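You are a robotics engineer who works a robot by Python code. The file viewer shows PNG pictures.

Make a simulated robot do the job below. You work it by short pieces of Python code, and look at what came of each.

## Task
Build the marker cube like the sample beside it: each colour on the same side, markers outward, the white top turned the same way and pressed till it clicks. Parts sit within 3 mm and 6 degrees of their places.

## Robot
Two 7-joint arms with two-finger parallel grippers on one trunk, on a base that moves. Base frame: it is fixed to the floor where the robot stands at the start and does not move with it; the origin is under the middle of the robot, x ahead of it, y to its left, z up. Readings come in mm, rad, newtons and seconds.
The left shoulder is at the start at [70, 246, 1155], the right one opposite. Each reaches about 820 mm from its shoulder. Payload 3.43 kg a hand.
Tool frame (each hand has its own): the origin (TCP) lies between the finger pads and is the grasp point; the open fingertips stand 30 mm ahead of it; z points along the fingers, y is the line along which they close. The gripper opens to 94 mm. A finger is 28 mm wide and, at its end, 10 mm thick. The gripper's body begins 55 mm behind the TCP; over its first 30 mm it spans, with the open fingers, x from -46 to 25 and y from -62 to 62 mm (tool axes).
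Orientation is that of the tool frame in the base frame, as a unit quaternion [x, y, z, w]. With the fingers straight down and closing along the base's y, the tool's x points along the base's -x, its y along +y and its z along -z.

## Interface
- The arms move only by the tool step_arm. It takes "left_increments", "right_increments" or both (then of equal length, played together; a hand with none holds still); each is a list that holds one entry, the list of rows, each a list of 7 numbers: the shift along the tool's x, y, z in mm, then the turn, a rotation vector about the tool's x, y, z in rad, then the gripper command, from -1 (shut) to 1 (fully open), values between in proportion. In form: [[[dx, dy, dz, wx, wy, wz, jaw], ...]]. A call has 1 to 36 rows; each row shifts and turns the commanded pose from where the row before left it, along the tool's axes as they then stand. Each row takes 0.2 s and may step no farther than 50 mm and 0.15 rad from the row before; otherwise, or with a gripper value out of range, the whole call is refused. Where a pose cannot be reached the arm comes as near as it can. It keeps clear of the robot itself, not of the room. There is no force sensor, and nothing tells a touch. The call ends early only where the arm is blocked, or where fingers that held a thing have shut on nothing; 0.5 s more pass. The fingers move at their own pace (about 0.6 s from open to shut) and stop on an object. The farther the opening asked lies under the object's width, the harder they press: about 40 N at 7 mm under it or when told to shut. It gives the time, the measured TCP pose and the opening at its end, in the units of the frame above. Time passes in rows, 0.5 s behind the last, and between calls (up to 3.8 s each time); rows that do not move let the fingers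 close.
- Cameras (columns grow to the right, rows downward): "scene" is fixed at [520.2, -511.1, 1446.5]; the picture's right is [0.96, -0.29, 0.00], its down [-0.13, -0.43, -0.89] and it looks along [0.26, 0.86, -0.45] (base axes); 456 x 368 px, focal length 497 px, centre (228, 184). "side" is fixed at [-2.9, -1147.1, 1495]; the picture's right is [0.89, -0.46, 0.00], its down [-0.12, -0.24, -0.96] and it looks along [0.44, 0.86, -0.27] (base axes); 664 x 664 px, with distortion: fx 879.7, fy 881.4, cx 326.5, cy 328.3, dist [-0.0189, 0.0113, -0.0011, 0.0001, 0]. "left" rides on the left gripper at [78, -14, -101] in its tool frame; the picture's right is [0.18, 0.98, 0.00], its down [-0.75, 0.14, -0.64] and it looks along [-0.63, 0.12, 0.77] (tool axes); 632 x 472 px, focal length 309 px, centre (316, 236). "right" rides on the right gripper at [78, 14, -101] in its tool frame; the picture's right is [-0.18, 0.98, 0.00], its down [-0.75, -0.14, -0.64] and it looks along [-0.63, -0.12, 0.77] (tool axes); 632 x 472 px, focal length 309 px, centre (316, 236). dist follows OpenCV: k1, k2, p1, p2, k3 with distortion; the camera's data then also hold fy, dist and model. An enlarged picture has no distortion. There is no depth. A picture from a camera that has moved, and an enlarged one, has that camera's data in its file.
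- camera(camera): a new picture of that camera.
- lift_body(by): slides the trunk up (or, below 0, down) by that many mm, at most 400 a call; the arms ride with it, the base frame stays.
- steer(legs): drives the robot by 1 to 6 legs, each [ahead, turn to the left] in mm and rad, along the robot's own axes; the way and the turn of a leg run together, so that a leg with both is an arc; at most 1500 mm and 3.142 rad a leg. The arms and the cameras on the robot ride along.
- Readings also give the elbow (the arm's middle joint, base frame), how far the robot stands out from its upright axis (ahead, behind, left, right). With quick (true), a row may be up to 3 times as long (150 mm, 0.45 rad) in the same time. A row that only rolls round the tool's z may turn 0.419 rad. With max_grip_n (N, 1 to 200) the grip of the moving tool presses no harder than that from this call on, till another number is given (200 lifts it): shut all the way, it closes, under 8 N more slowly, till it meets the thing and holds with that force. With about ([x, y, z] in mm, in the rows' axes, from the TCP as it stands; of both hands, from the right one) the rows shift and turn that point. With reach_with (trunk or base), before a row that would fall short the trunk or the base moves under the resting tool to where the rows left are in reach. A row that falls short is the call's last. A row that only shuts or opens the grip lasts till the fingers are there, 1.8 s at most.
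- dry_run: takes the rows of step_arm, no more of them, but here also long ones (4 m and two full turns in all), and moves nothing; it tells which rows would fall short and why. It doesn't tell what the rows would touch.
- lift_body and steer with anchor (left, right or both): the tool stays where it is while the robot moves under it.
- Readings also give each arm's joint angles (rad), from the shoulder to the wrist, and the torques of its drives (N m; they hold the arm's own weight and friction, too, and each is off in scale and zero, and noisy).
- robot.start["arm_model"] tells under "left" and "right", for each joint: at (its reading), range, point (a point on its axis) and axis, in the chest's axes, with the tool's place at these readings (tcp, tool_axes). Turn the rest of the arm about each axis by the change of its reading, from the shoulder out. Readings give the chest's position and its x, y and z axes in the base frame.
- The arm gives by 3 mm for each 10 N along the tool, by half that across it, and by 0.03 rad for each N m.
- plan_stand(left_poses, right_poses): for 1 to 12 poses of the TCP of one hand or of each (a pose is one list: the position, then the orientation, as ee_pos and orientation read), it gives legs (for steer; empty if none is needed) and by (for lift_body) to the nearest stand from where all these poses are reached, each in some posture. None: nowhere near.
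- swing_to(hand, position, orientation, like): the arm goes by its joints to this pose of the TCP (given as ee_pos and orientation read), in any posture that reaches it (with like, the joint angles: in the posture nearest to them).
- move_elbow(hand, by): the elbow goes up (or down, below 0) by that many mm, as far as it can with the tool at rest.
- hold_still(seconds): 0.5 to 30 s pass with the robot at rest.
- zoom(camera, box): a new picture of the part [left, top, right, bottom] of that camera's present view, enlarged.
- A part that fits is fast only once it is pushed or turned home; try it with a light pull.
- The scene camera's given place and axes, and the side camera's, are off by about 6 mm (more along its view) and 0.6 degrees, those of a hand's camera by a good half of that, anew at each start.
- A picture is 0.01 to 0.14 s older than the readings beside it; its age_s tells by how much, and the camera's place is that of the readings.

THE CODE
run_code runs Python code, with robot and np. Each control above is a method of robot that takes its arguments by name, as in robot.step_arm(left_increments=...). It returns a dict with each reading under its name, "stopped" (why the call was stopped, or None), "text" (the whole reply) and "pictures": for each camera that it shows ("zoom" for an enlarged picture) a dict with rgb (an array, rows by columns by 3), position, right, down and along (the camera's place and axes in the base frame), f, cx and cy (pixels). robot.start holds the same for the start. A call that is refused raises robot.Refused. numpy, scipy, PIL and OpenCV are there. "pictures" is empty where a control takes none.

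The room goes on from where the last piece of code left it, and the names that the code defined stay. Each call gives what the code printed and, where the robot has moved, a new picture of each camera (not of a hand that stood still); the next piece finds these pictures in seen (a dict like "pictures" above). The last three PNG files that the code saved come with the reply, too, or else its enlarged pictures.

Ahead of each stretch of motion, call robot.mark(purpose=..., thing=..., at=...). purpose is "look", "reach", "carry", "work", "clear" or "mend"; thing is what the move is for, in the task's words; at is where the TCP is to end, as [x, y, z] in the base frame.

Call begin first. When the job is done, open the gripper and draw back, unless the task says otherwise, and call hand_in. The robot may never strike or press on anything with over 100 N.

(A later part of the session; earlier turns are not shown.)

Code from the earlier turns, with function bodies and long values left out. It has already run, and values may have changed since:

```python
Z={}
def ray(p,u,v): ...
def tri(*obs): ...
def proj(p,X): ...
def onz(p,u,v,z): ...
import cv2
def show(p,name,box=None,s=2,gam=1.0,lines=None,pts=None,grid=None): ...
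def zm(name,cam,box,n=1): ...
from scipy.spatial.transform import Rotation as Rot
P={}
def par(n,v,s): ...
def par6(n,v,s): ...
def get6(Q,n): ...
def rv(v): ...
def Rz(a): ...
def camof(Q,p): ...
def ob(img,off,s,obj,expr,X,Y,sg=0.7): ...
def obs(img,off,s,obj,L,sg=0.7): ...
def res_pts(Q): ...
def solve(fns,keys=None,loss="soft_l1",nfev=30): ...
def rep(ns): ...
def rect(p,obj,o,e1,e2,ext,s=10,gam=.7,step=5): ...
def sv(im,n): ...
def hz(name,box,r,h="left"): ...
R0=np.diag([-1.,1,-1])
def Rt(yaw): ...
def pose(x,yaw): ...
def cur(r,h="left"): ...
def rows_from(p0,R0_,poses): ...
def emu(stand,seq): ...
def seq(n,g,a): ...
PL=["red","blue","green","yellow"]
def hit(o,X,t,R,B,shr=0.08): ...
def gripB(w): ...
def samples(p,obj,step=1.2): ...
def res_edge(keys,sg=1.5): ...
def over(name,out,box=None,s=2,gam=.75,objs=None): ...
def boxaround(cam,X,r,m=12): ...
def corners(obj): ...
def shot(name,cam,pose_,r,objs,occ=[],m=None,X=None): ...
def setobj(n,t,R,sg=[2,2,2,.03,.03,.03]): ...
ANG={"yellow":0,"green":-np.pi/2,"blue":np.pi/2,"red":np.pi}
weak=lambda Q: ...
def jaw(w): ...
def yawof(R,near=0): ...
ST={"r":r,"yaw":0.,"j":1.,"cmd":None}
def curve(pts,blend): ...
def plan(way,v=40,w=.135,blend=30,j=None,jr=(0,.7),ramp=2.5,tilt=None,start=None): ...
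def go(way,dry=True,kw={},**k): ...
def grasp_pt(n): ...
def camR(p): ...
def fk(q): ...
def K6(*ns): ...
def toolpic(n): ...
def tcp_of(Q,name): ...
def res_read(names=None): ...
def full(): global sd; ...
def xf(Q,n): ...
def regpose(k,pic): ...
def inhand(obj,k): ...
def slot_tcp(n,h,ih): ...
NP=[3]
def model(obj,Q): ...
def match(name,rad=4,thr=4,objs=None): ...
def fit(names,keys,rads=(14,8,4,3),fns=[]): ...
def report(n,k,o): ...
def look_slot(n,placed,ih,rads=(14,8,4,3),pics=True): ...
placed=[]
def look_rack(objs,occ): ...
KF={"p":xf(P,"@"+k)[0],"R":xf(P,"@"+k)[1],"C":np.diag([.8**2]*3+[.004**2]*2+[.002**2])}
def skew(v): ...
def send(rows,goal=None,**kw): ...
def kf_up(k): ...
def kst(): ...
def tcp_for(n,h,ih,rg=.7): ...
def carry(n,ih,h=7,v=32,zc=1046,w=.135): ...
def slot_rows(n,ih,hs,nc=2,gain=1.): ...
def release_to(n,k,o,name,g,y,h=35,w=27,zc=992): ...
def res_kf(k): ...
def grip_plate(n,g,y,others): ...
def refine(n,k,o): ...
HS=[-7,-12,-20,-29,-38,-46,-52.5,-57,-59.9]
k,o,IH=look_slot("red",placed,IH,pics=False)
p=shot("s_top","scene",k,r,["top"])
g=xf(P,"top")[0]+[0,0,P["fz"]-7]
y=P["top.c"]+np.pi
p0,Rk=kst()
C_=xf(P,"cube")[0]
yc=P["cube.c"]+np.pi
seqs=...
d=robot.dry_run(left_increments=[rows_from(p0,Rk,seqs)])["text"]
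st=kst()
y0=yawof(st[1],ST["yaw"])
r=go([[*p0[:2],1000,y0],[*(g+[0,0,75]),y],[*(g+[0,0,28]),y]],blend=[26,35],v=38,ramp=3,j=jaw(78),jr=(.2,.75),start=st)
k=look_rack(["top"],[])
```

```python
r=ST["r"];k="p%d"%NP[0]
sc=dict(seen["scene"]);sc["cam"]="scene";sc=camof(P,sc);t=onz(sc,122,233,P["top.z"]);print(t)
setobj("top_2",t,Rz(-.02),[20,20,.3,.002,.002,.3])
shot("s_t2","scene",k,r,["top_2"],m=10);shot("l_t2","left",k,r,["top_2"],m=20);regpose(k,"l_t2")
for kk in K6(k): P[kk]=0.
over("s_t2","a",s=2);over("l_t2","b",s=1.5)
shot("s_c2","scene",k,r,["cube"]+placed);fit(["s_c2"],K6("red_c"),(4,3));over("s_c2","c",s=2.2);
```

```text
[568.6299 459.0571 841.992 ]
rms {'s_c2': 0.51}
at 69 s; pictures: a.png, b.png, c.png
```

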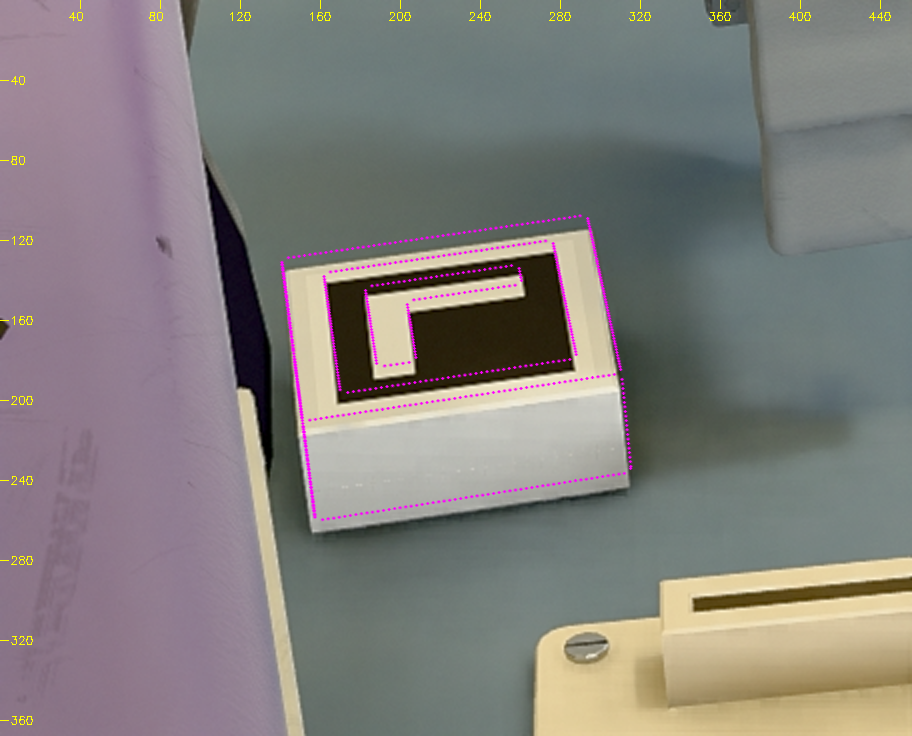

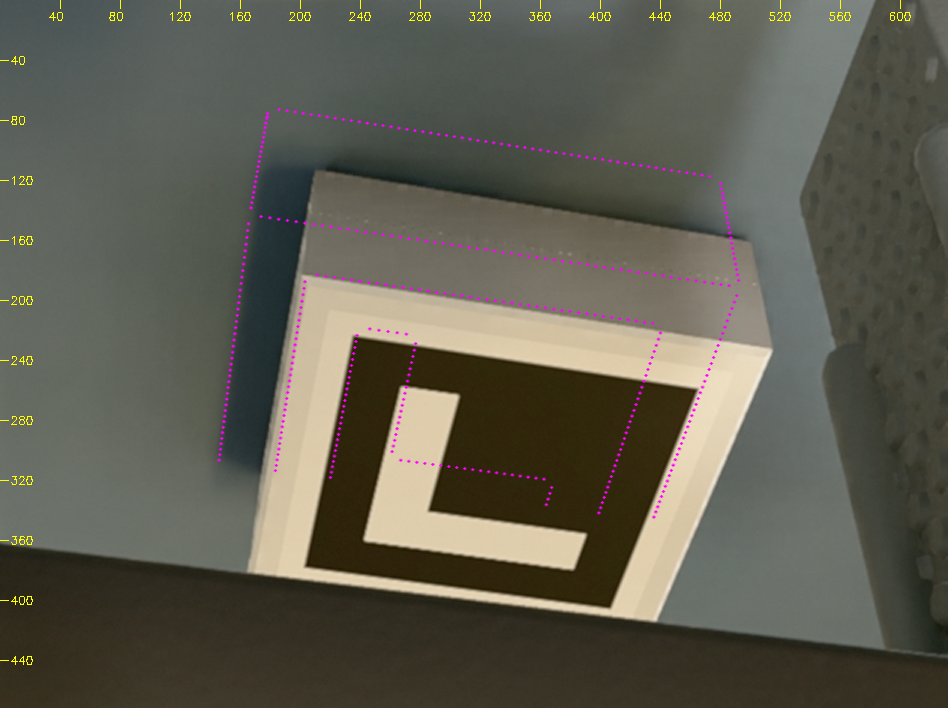

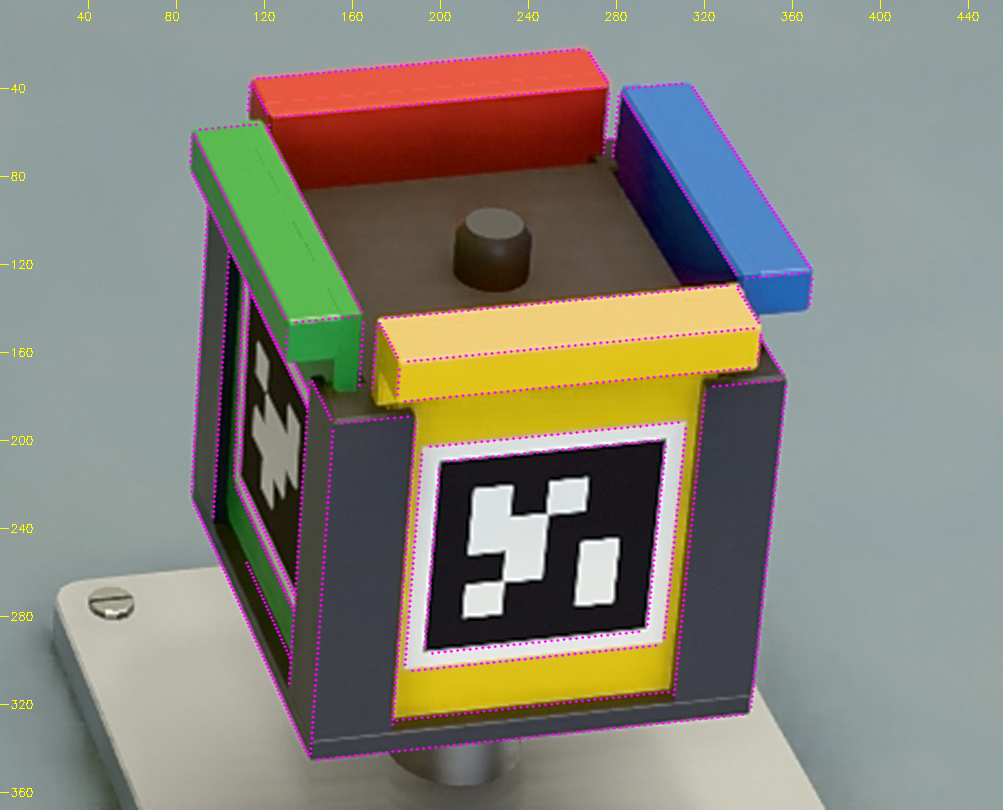

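```python
par("tc",.8,.7);par("tl1",14.5,1);par("tl2",7.1,1)
_model2=model
def model(obj,Q):
    B,E=_model2(obj,Q)
    if obj.split("_")[0]=="top":
        E[0:4,:,2]=-Q["tc"];E[12:16,0,2]=-Q["tc"];a,b=Q["tl1"],Q["tl2"];L=np.array([[-a,a,0],[a,a,0],[a,b,0],[-b,b,0],[-b,-a,0],[-a,-a,0]])
        E[16:22,0]=L;E[16:22,1]=np.roll(L,-1,0);w=Q["tw"]-Q["tc"];B[0,1,2]=-Q["tc"];B=np.vstack([B,[([-w,-w,-5],[w,w,0])]])
    return B,E
names=["s_top","lp8top","lp9top","lp18top","l2_t","l3_t","s_rackA","d_rack6","l_rack","lp8green","lp8red","lp8blue","lp9red","lp9blue"]
fit(names,K6("top","p8","p9")+["tc","tl1","tl2","tw","th","tm"],(5,3),fns=[res_read(["p8","p9"])]);print({n:round(P[n],2) for n in["tc","tl1","tl2","tw","th","tm"]},get6(P,"top"))
fit(["d_samp","s_samp6","l1_samp"],K6("top_s"),(3,));t,R=xf(P,"samp");print("sample top",R.T@(xf(P,"top_s")[0]-t),[round(P[n+"_s.z"]-P["samp.z"],2) for n in PL])
setobj("top_2",[567,453.5,P["top.z"]],Rz(-.02),[20,20,.3,.002,.002,.3])
fit(["s_t2"],K6("top_2"),(10,6,3));print("scene only",get6(P,"top_2"))
over("l_t2","b",s=1.5)
fit(["l_t2"],K6("top_2"),(30,20,10,6,3));print("hand only",get6(P,"top_2"))
shot("s_t3","scene",k,r,["top_2"],m=10);over("s_t3","a");over("l_t2","c",s=1.5);
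```

```text
rms {'s_top': 0.26, 'lp8top': 0.17, 'lp9top': 0.17, 'lp18top': 0.27, 'l2_t': 0.17, 'l3_t': 0.16, 's_rackA': 0.33, 'd_rack6': 0.37, 'l_rack': 0.41, 'lp8green': 0.71, 'lp8red': 0.91, 'lp8blue': 0.57, 'lp9red': 0.83, 'lp9blue': 0.54}
{'tc': np.float64(0.93), 'tl1': np.float64(14.56), 'tl2': np.float64(7.09), 'tw': np.float64(28.91), 'th': np.float64(22.07), 'tm': np.float64(21.52)} [643.5048 473.1662 842.2091   0.       0.      -0.0236]
rms {'d_samp': 0.26, 's_samp6': 0.26, 'l1_samp': 0.39}
sample top [ 0.0054  0.0325 23.7883] [np.float64(14.25), np.float64(14.39), np.float64(14.34), np.float64(14.39)]
rms {'s_t2': 0.15}
scene only [568.1835 454.5495 842.2955  -0.0006  -0.0004  -0.0409]
rms {'l_t2': 0.66}
hand only [569.7132 452.5893 842.7191   0.0005  -0.0001  -0.0362]
at 69 s; pictures: b.png, a.png, c.png
```

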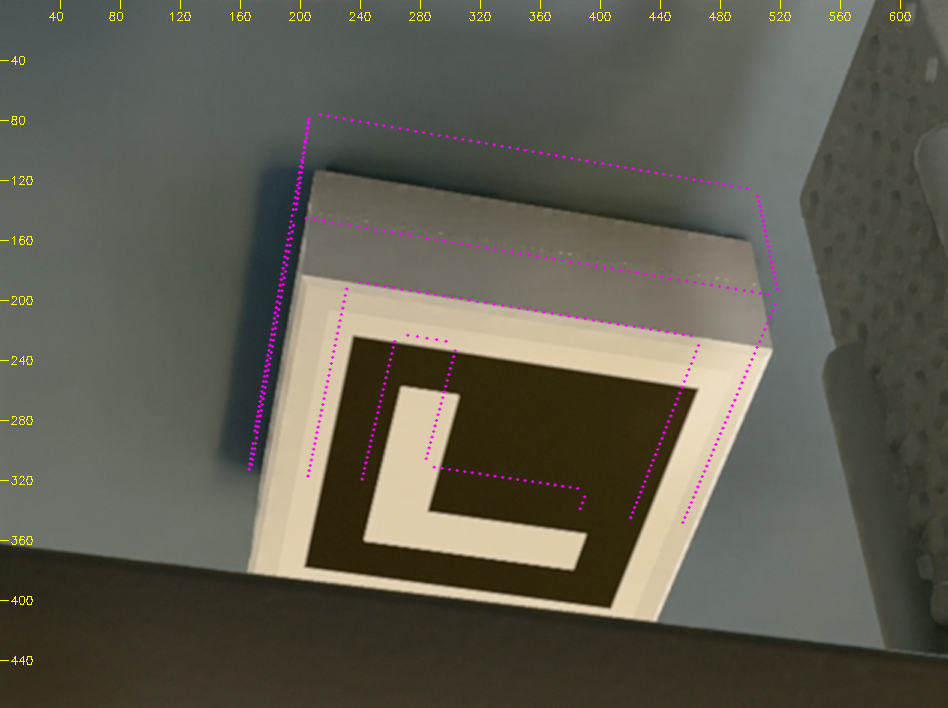

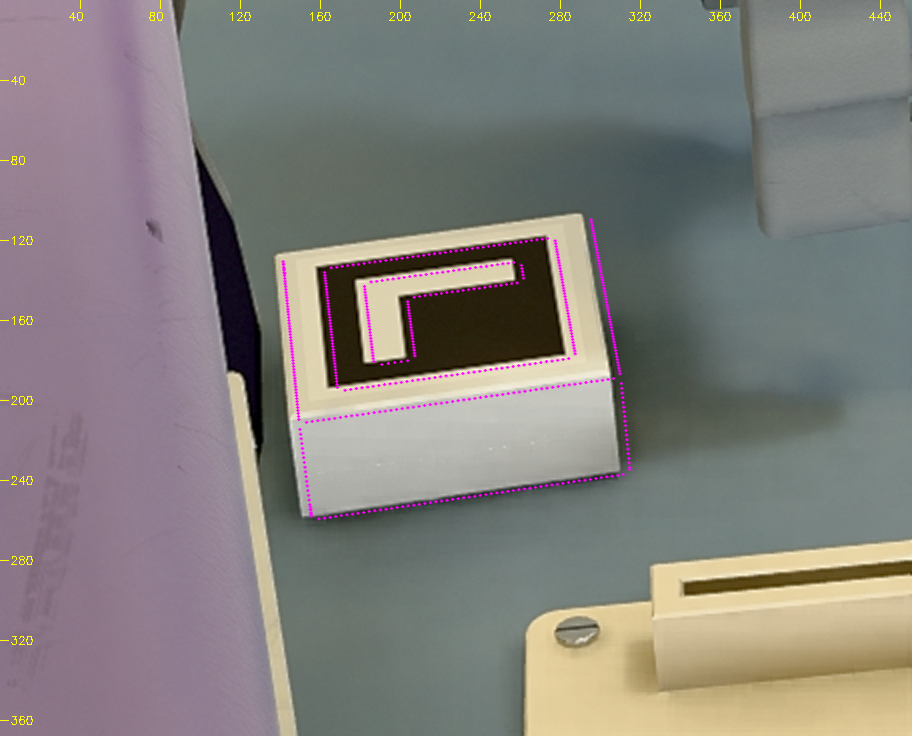

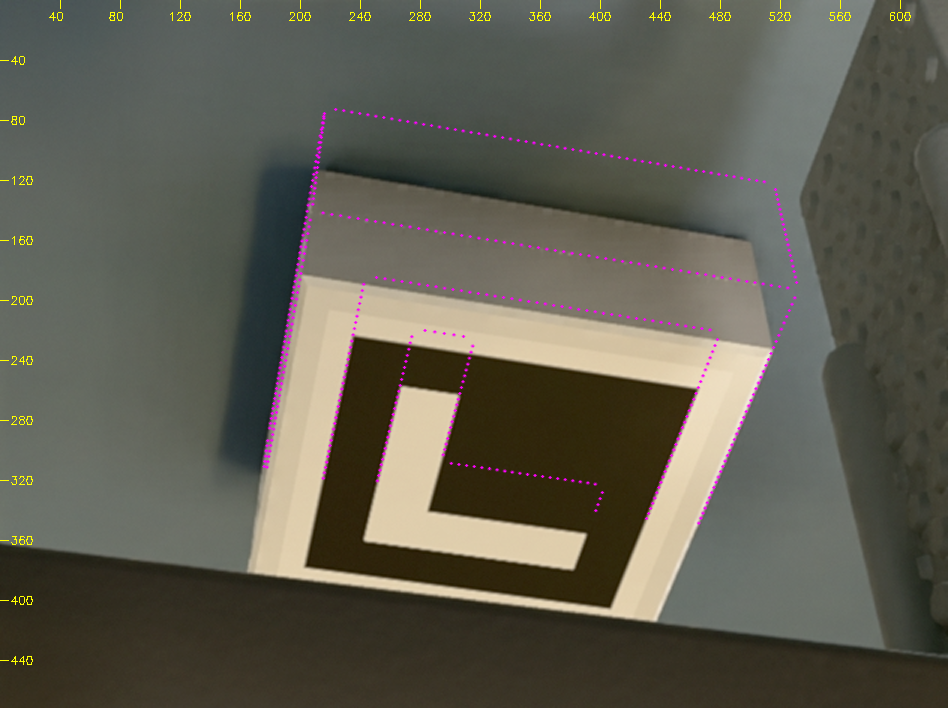

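```python
print(k,get6(P,k),get6(P,"left"),xf(P,"@"+k)[0],cur(r)[0],kst()[0])
print({a:b for a,b in Z["l_t2"].items() if a!="rgb"})
fit(["s_t2"],K6("top_2"),(10,6,3))
p=dict(robot.camera(camera="left")["pictures"]["left"]);print({a:b for a,b in p.items() if a!="rgb"})
p.update(cam="left",objs=["top_2"]);Z["l_full"]=p;c=over("l_full","a",s=2)
t,R=xf(P,"rack")
for sx in(-1,1):
    for sy in(-1,1):
        u,v=proj(camof(P,p),t+R@[sx*P["sa"],sy*P["sb"],0])[0];cv2.circle(c,(int(u*2),int(v*2)),4,(255,0,0),1)
sv(c,"a")
tp,tR=cur(r);w=r["left_gripper_width"]/2
L=[[tp+tR@np.array(a),tp+tR@np.array(b)] for s_ in(-1,1) for a,b in[([14,s_*w,30],[-14,s_*w,30]),([14,s_*(w+10),30],[-14,s_*(w+10),30]),([14,s_*w,30],[14,s_*(w+10),30]),([14,s_*w,30],[14,s_*w,0]),([-14,s_*(w+10),30],[-14,s_*(w+10),0])]]
p=shot("s_f","scene",k,r,["top_2"],X=np.vstack([corners("top_2"),tp+[30,0,30]]));show(camof(P,p),"b",None,2,lines=L);
```

```text
p23 [0. 0. 0. 0. 0. 0.] [ 5.3529  1.7777  4.0205  0.0027 -0.0046  0.0004] [640.5788 473.8468 894.1137] [641.2 473.6 894.8] [643.4902 473.2179 892.7292]
{'position': array([718.7, 486.2, 994.8]), 'right': array([ 0.1648, -0.9863, -0.0019]), 'down': array([-0.7564, -0.1276,  0.6416]), 'along': array([-0.6331, -0.1043, -0.767 ]), 'f': 1110.8, 'cx': 314.2, 'cy': 191.5, 'age_s': 0.043, 'cam': 'left', 'tp': array([641.2, 473.6, 894.8]), 'tR': array([[ 0.9998, -0.022 ,  0.    ],
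       [-0.022 , -0.9998,  0.002 ],
       [-0.    , -0.002 , -1.    ]]), 'w': 78.0, 'pose': 'p23', 'objs': ['top_2'], 'occ': []}
rms {'s_t2': 0.15}
{'position': array([718.7, 486.2, 994.8]), 'right': array([ 0.1648, -0.9863, -0.0019]), 'down': array([-0.7564, -0.1276,  0.6416]), 'along': array([-0.6331, -0.1043, -0.767 ]), 'f': 309.3, 'cx': 316.0, 'cy': 236.0, 'age_s': 0.043}
at 69 s; pictures: a.png, b.png
```

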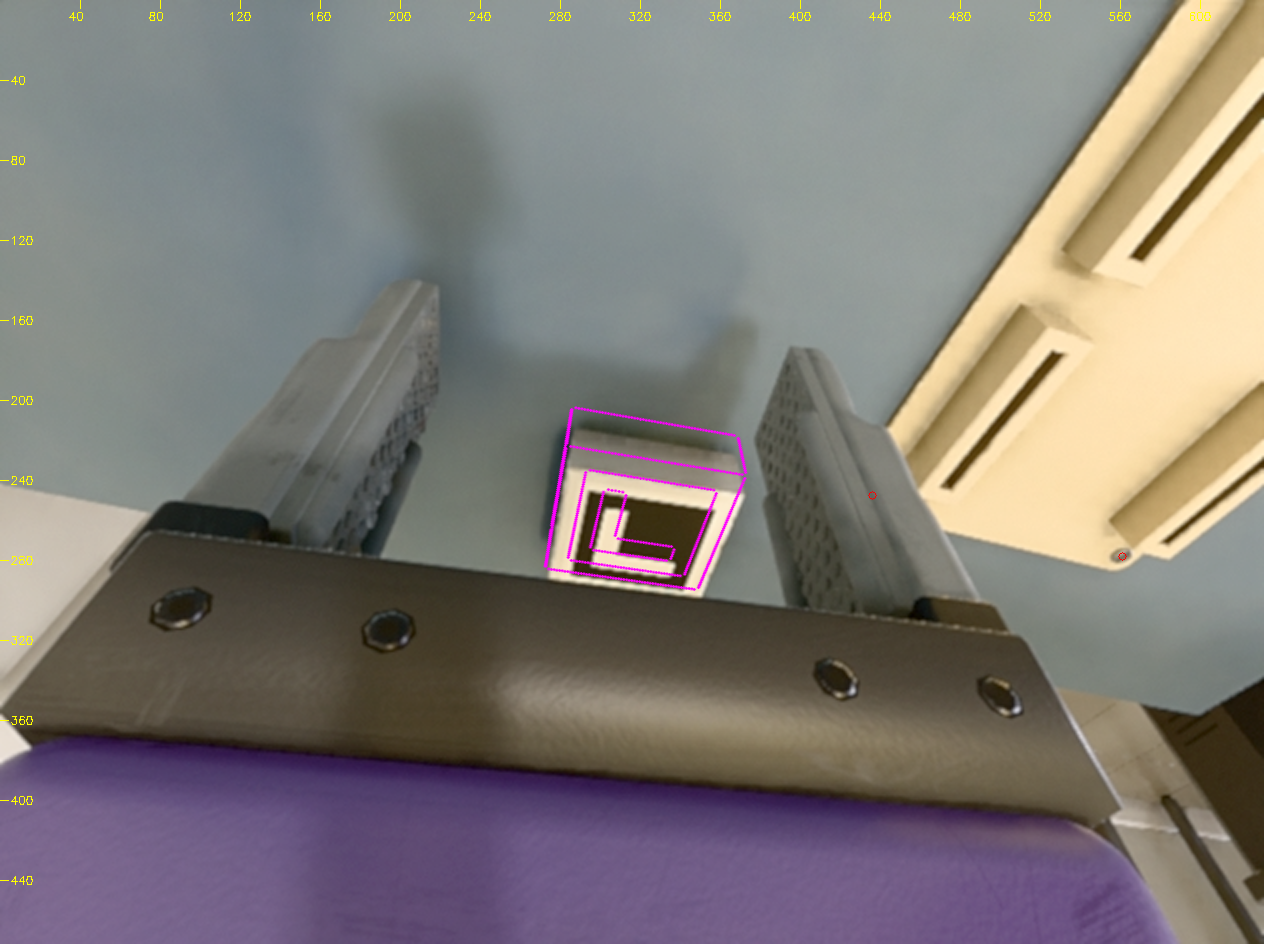

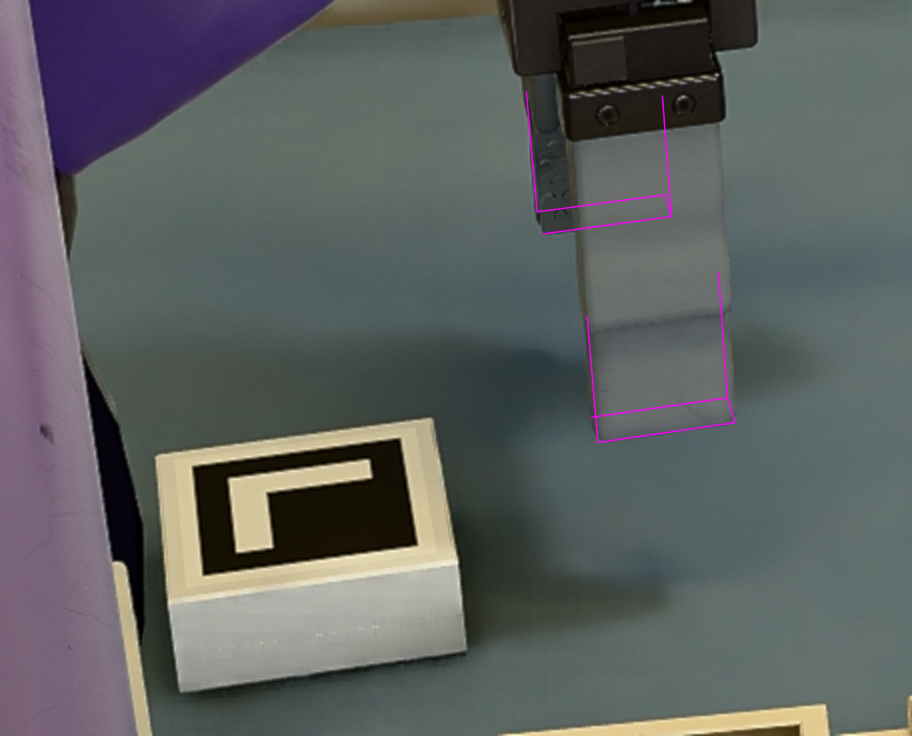

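```python
print(Z["s_t2"]["age_s"],Z["l_t2"]["age_s"])
r=robot.hold_still(seconds=1.0);ST["r"]=r;print(r["t"],r["left_ee_pos"])
NP[0]+=1;k="p%d"%NP[0]
shot("s_t4","scene",k,r,["top_2"],m=25);shot("l_t4","left",k,r,["top_2"],m=45);regpose(k,"l_t4")
over("s_t4","a");over("l_t4","b",s=1.5);
```

```text
0.113 0.043
69.8 [641.1, 473.6, 894.7]
at 70 s; pictures: scene, side, a.png, b.png
```

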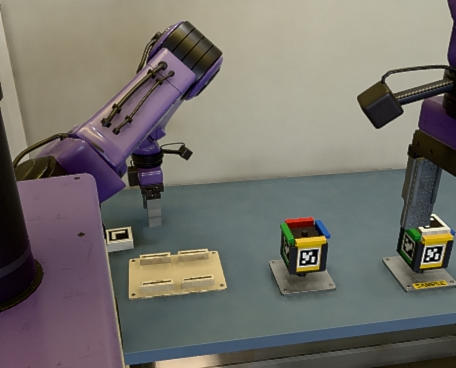

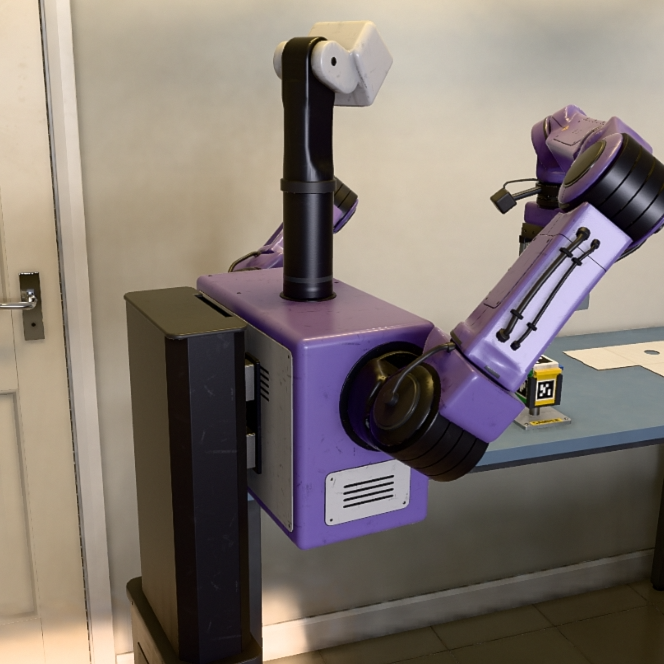

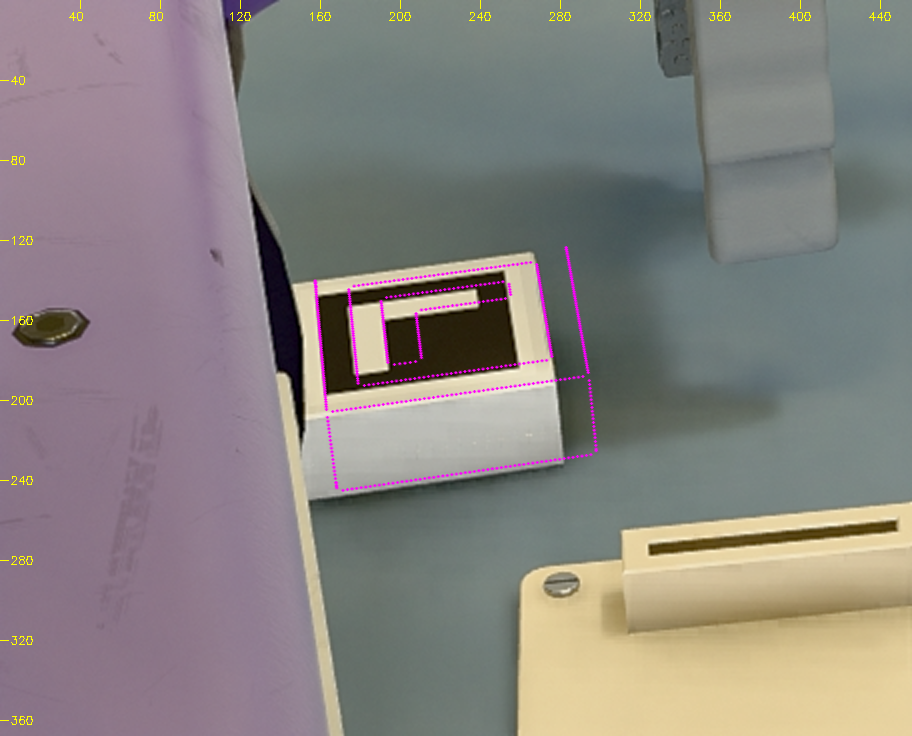

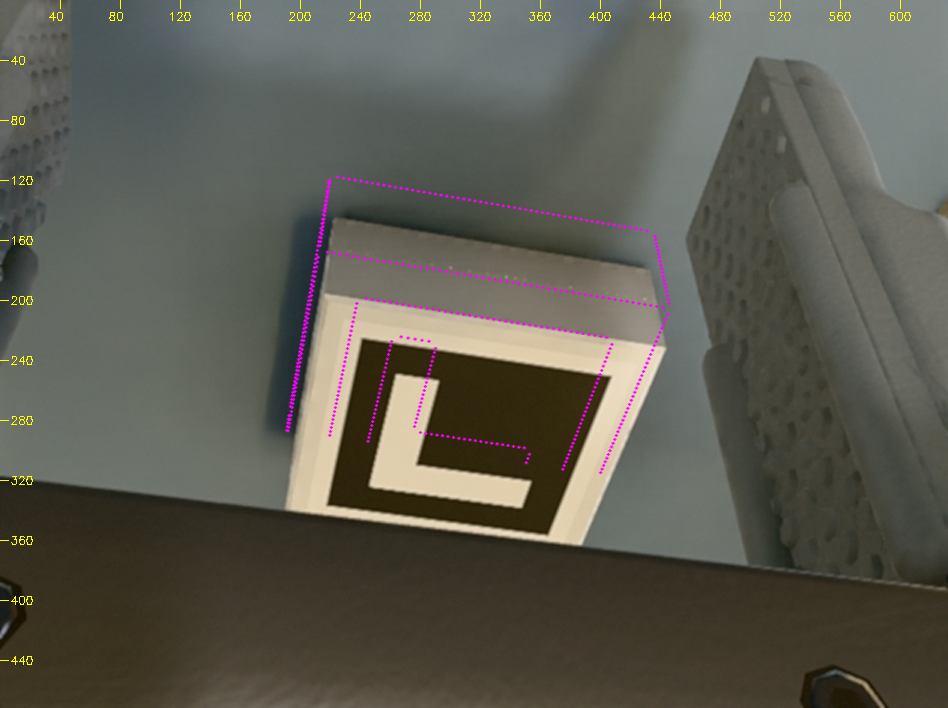

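```python
setobj("top_3",[560.3,452.5,P["top.z"]],Rz(-.04),[5,5,.2,.002,.002,.3])
fit(["s_t4"],K6("top_3"),(5,3));print(get6(P,"top_3"))
fit(["s_t4","l_t4"],K6("top_3",k),(14,8,4,3),fns=[res_read([k])]);print(get6(P,"top_3"),get6(P,k),xf(P,"@"+k)[0]);kf_up(k)
assert np.abs(get6(P,k)[:3]).max()<2.5
g=xf(P,"top_3")[0]+[0,0,P["fz"]-7.2];y=P["top_3.c"]+np.pi;print(g,y)
robot.mark(purpose="reach",thing="white top",at=g.tolist())
r=go([[*(g+[6,1.5,29]),y],[*(g+[0,0,18]),y]],blend=25,v=24,ramp=2,start=kst())
k=look_rack(["top_3"],[]);shot("s_t5","scene",k,r,["top_3"],m=12);over("s_t5","c");
```

```text
rms {'s_t4': 1.08}
[560.3    452.5    842.2091   0.       0.      -0.04  ]
rms {'s_t4': 1.08, 'l_t4': 0.69}
[560.3    452.5    842.2091   0.       0.      -0.04  ] [-1.3095  1.8332 -0.4289 -0.0009  0.0002 -0.0025] [639.2494 475.5944 893.7988]
innov [-4.2408  2.3765  1.0695  0.0028 -0.0001  0.0009] left [-0.7692  0.4466  0.102   0.0012 -0.0009  0.0003]
[560.3    452.5    864.7463] 3.101592653589793
rows 6 t 71.4 pos [563.7 452.3 884.4] yaw 3.1036 w 78.0 stopped None err [ 3.4    -0.2     1.6537] [ 0.002 -0.002  0.002] 
 q [2.239, 0.546, -1.22, 1.815, 1.286, -0.953, 1.321] tq [8.68, -7.98, -4.13, -2.8, 0.04, 0.08, -0.06] chest [393.1, -207.6, 1154.7]
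rms {'lp25top_3': 0.18}
p25 tcp [563.1199 451.5074 883.2169] 3.1024701770517753 [ 0.0028  0.0022 -1.    ] read [563.7 452.3 884.4]
at 71 s; pictures: scene, left, side, a.png, b.png, c.png
```

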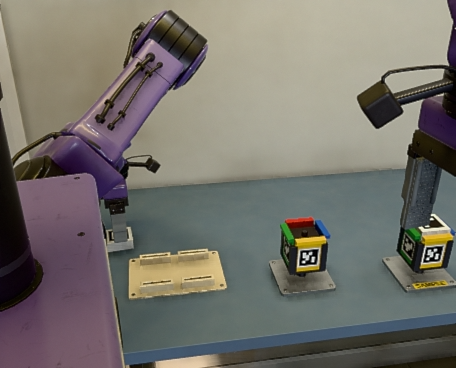

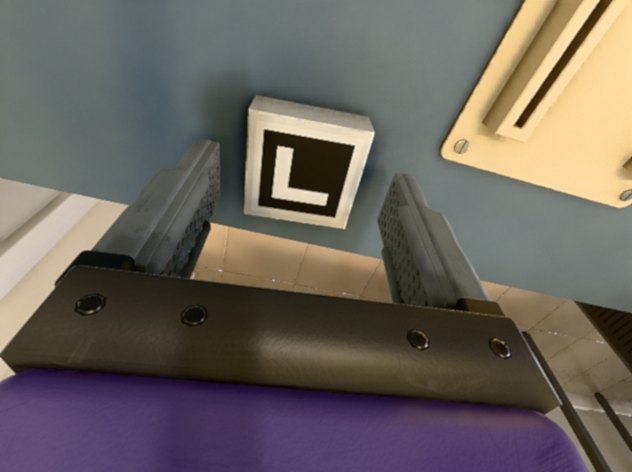

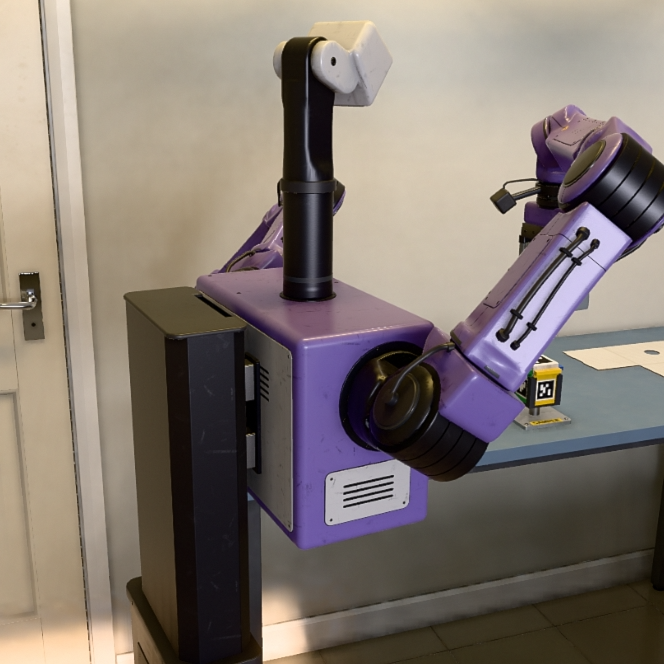

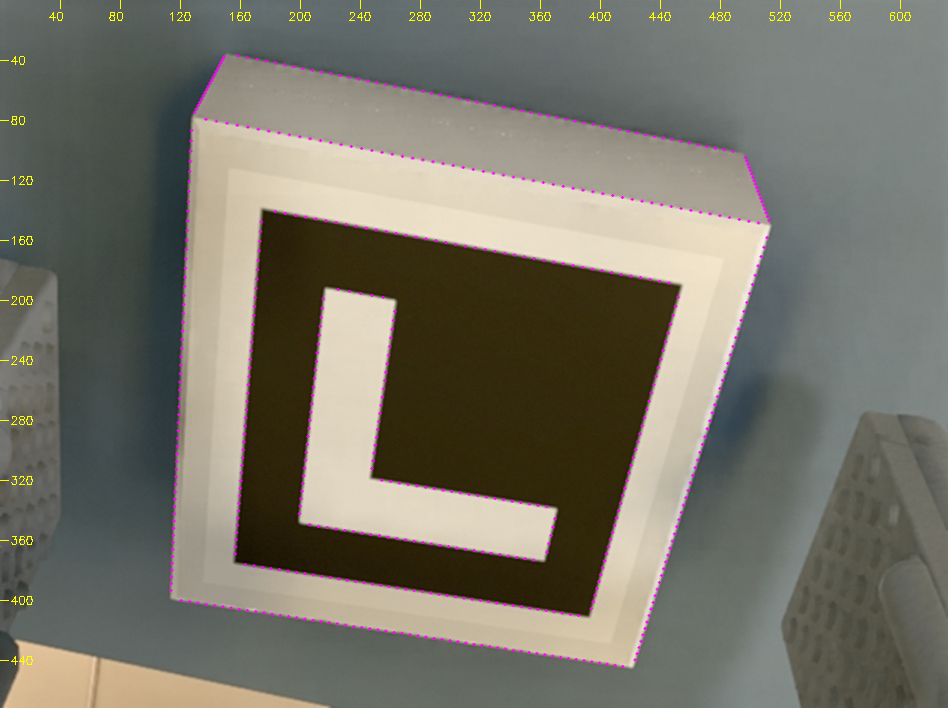

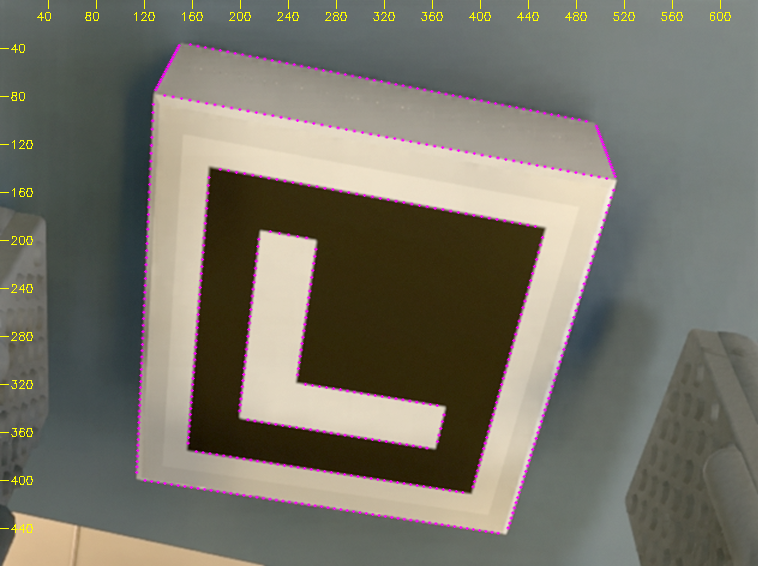

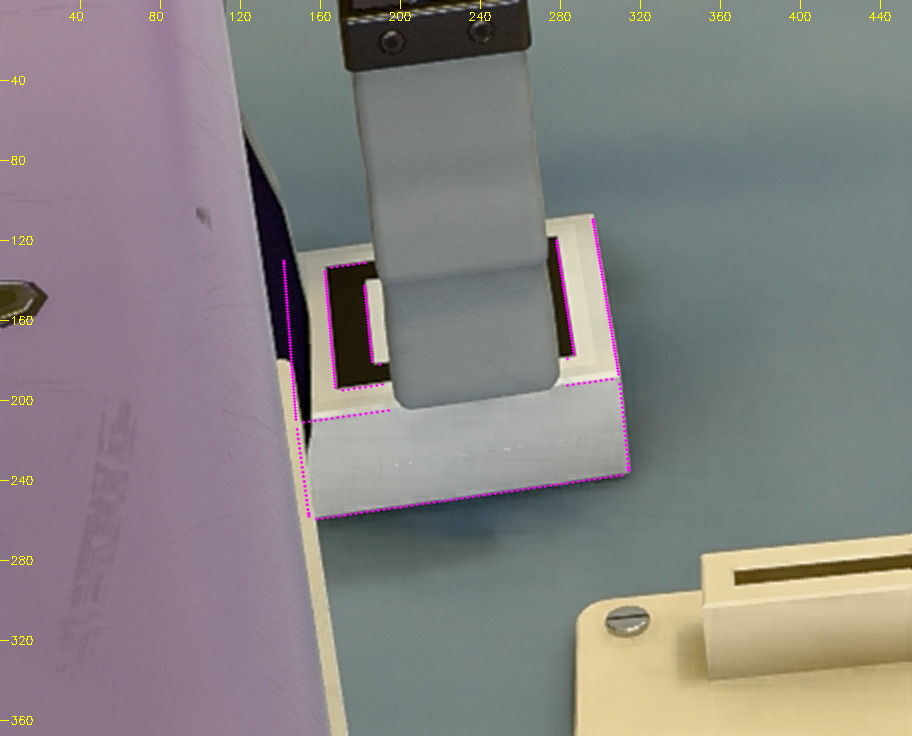

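```python
KF["C"][:2,:2]+=np.eye(2)*4;kf_up(k)
rows,goal,ST["yaw"]=plan([[*(g+[0,0,9]),y],[*g,y]],v=9,blend=6,start=kst(),ramp=1.5,j=jaw(70),jr=(0,.8))
rows+=[[0]*6+[rows[-1][6]],[0]*6+[-1]]
r=send(rows,goal,max_grip_n=45)
k=look_rack(["top_3"],[]);IH=inhand("top_3",k);shot("s_t6","scene",k,r,["top_3"],m=12);over("s_t6","b");
```

```text
innov [ 2.8199 -0.9926  0.4706  0.0022 -0.0028  0.0009] left [ 0.2116 -0.0734  0.24    0.0016 -0.0022  0.0005]
rows 6 t 73.4 pos [560.6 452.3 867. ] yaw 3.1036 w 56.4 stopped None err [ 0.3    -0.2     2.2537] [ 0.002 -0.     0.002] 
 q [2.218, 0.586, -1.183, 1.798, 1.292, -0.911, 1.295] tq [8.82, -8.78, -4.11, -2.61, 0.03, 0.11, -0.09] chest [393.1, -207.9, 1154.8]
rms {'lp26top_3': 0.22}
p26 tcp [561.1765 452.4108 865.1579] 3.1024285824924314 [ 0.0009  0.0025 -1.    ] read [560.6 452.3 867. ]
in hand [  0.8983   0.0034 -22.9481] [-0.0013 -0.004   3.1408]
at 73 s; pictures: scene, left, side, a.png, b.png
```

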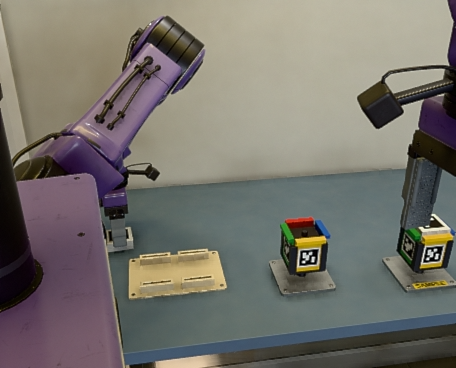

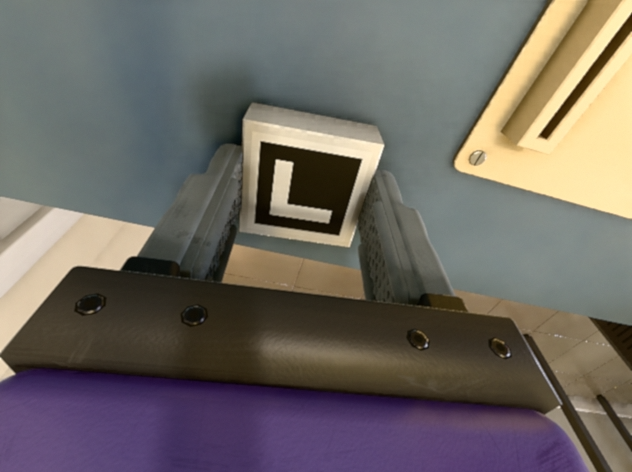

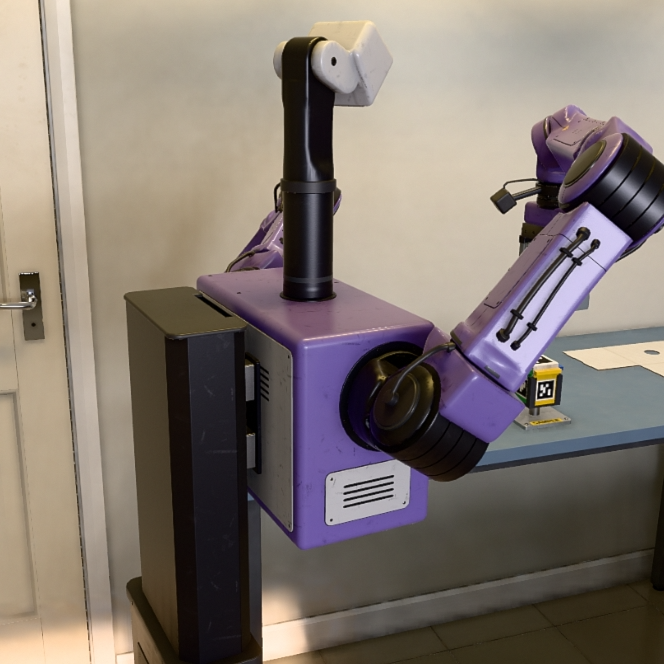

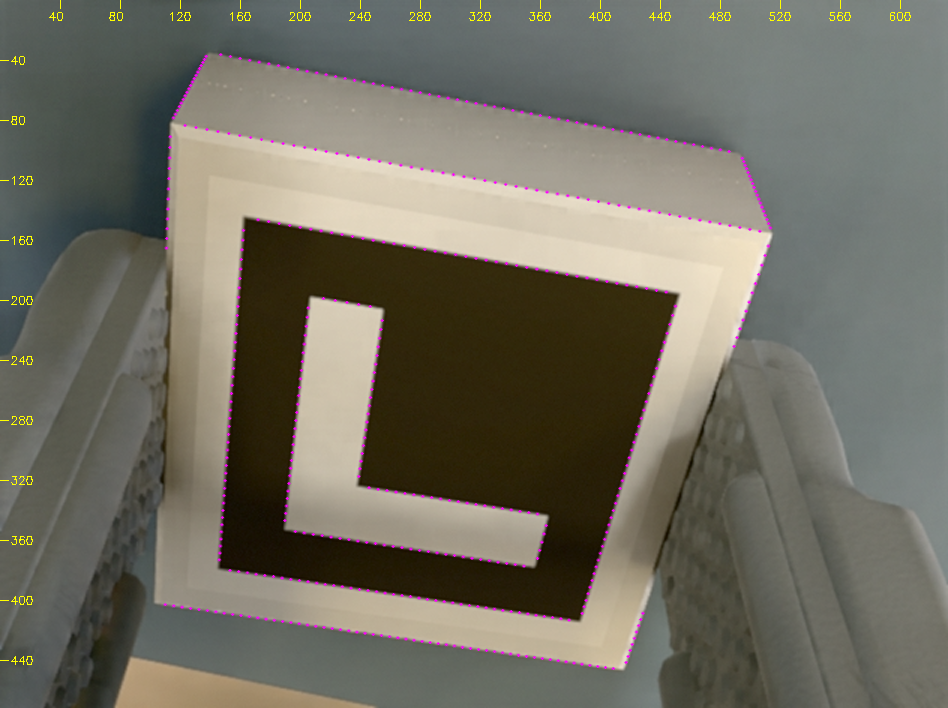

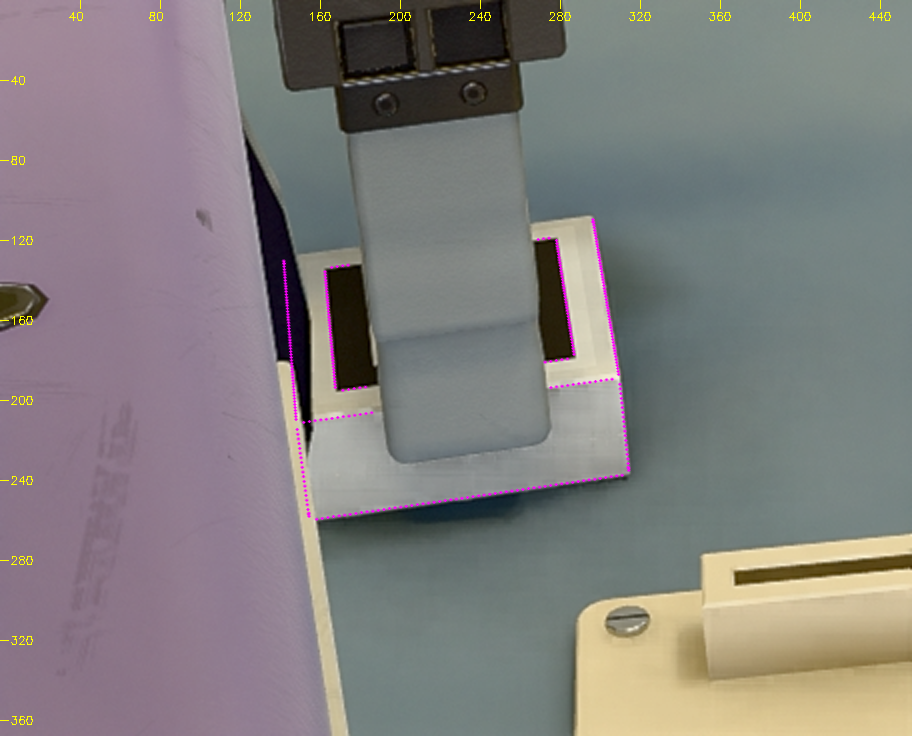

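```python
kf_up(k)
def top_tcp(h,ih,off=(0,0)):
    C_,Rc=xf(P,"cube");A=Rc@ih[1].T;return C_+Rc@[off[0],off[1],h]-A@ih[0],A@R0
def look_top(ih,free=False,pics=True):
    NP[0]+=1;k="p%d"%NP[0];o="top_"+k;r=ST["r"];tp,tR=cur(r);A=tR@R0.T
    setobj(o,tp+A@ih[0],A@ih[1],[4,4,4,.05,.05,.02])
    shot("lc"+k,"left",k,r,["cube"]+placed,[o],X=np.vstack([corners(m) for m in placed+["cube",o]]));regpose(k,"lc"+k)
    shot("lp"+k,"left",k,r,[o],placed+["cube"])
    shot("sp"+k,"scene",k,r,[o],["cube"]+placed,X=np.vstack([corners(o)]+[corners(m)[:10] for m in placed]))
    fit(["lp"+k],K6(o),(25,14,8,4));ih=inhand(o,k)
    fit(["lc"+k],K6(k),(20,14,8,4),fns=[res_read([k])])
    tp,tR=xf(P,"@"+k);A=tR@R0.T;setobj(o,tp+A@ih[0],A@ih[1],[2,2,2,.02,.02,.01])
    if free: Z["sp"+k]["objs"]=[o]+placed
    fit(["lc"+k,"lp"+k,"sp"+k],K6(k,o,*(placed if free else[])),(10,6,4,3),fns=[res_read([k])])
    C_,Rc=xf(P,"cube");tp,tR=xf(P,"@"+k);print(k,"tcp",tp,"read",cur(r)[0],"cmd",KF["p"]);ih=inhand(o,k);t,R=xf(P,o)
    print("top off",Rc.T@(t-C_),"bottom",Rc.T@(t+R@[0,0,-23.8]-C_),"rot",Rot.from_matrix(Rc.T@R).as_rotvec())
    if free:
        for m in placed: S=Rc@Rz(ANG[m[:-2]]);t,R=xf(P,m);print(m,S.T@(t-C_),Rot.from_matrix(S.T@R).as_rotvec())
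    if pics: over("lc"+k,"a",s=1.8,objs=[o,"cube"]+placed);over("sp"+k,"c",s=2.2,objs=[o,"cube"]+placed)
    return k,o,ih
q,Rq=top_tcp(44,IH);yq=P["cube.c"]+np.pi;st=kst()
robot.mark(purpose="carry",thing="white top",at=top_tcp(28,IH)[0].tolist())
r=go([[*st[0][:2],995,yawof(st[1],ST["yaw"])],[*q[:2],1012,yq],[*q,yq]],blend=[100,22],v=32,ramp=4,start=st,tilt=Rot.from_matrix(Rq@Rt(yq).T).as_rotvec())
k,o,IH=look_top(IH,True);kf_up(k)
```

```text
innov [ 0.8765 -0.0892  0.4116  0.0025 -0.0009  0.0008] left [ 0.4385 -0.049   0.2607  0.002  -0.0008  0.0006]
rows 21 t 78.0 pos [902.5 221.1 986.1] yaw 3.0155 w 56.4 stopped None err [ 0.681  -0.482   0.4111] [ 0.0034 -0.0012  0.0032] 
 q [2.248, -0.232, -0.789, 1.62, 1.189, -1.257, 2.443] tq [19.37, -2.32, -4.22, -3.67, 0.05, 0.11, -0.03] chest [393.2, -207.9, 1154.8]
rms {'lpp27': 0.22}
in hand [  0.8155   0.0057 -22.8529] [-0.0007 -0.0028  3.1407]
rms {'lcp27': 0.63}
rms {'lcp27': 0.59, 'lpp27': 0.23, 'spp27': 0.36}
p27 tcp [902.7748 220.1224 985.9305] read [902.5 221.1 986.1] cmd [901.819  221.582  985.6889]
in hand [  0.842    0.0107 -22.9117] [-0.0023 -0.0032  3.1408]
top off [ 1.2638 -1.2576 44.2759] bottom [ 1.3212 -1.1682 20.4762] rot [ 0.0038 -0.0024  0.0022]
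yellow_c [  0.1502 -30.0158  14.344 ] [-0.0001  0.0023 -0.0018]
green_c [  0.577  -30.1514  14.357 ] [ 0.0111 -0.0005 -0.0033]
blue_c [  0.2704 -29.8139  13.9725] [ 0.0061 -0.0009  0.0045]
red_c [  0.1602 -29.6113  14.3191] [-0.006   0.0069  0.0016]
innov [ 0.9558 -1.4596  0.2416  0.0028 -0.0035  0.0021] left [ 0.1424 -0.2105  0.0343  0.0017 -0.0022  0.0008]
at 78 s; pictures: scene, left, side, a.png, c.png
```

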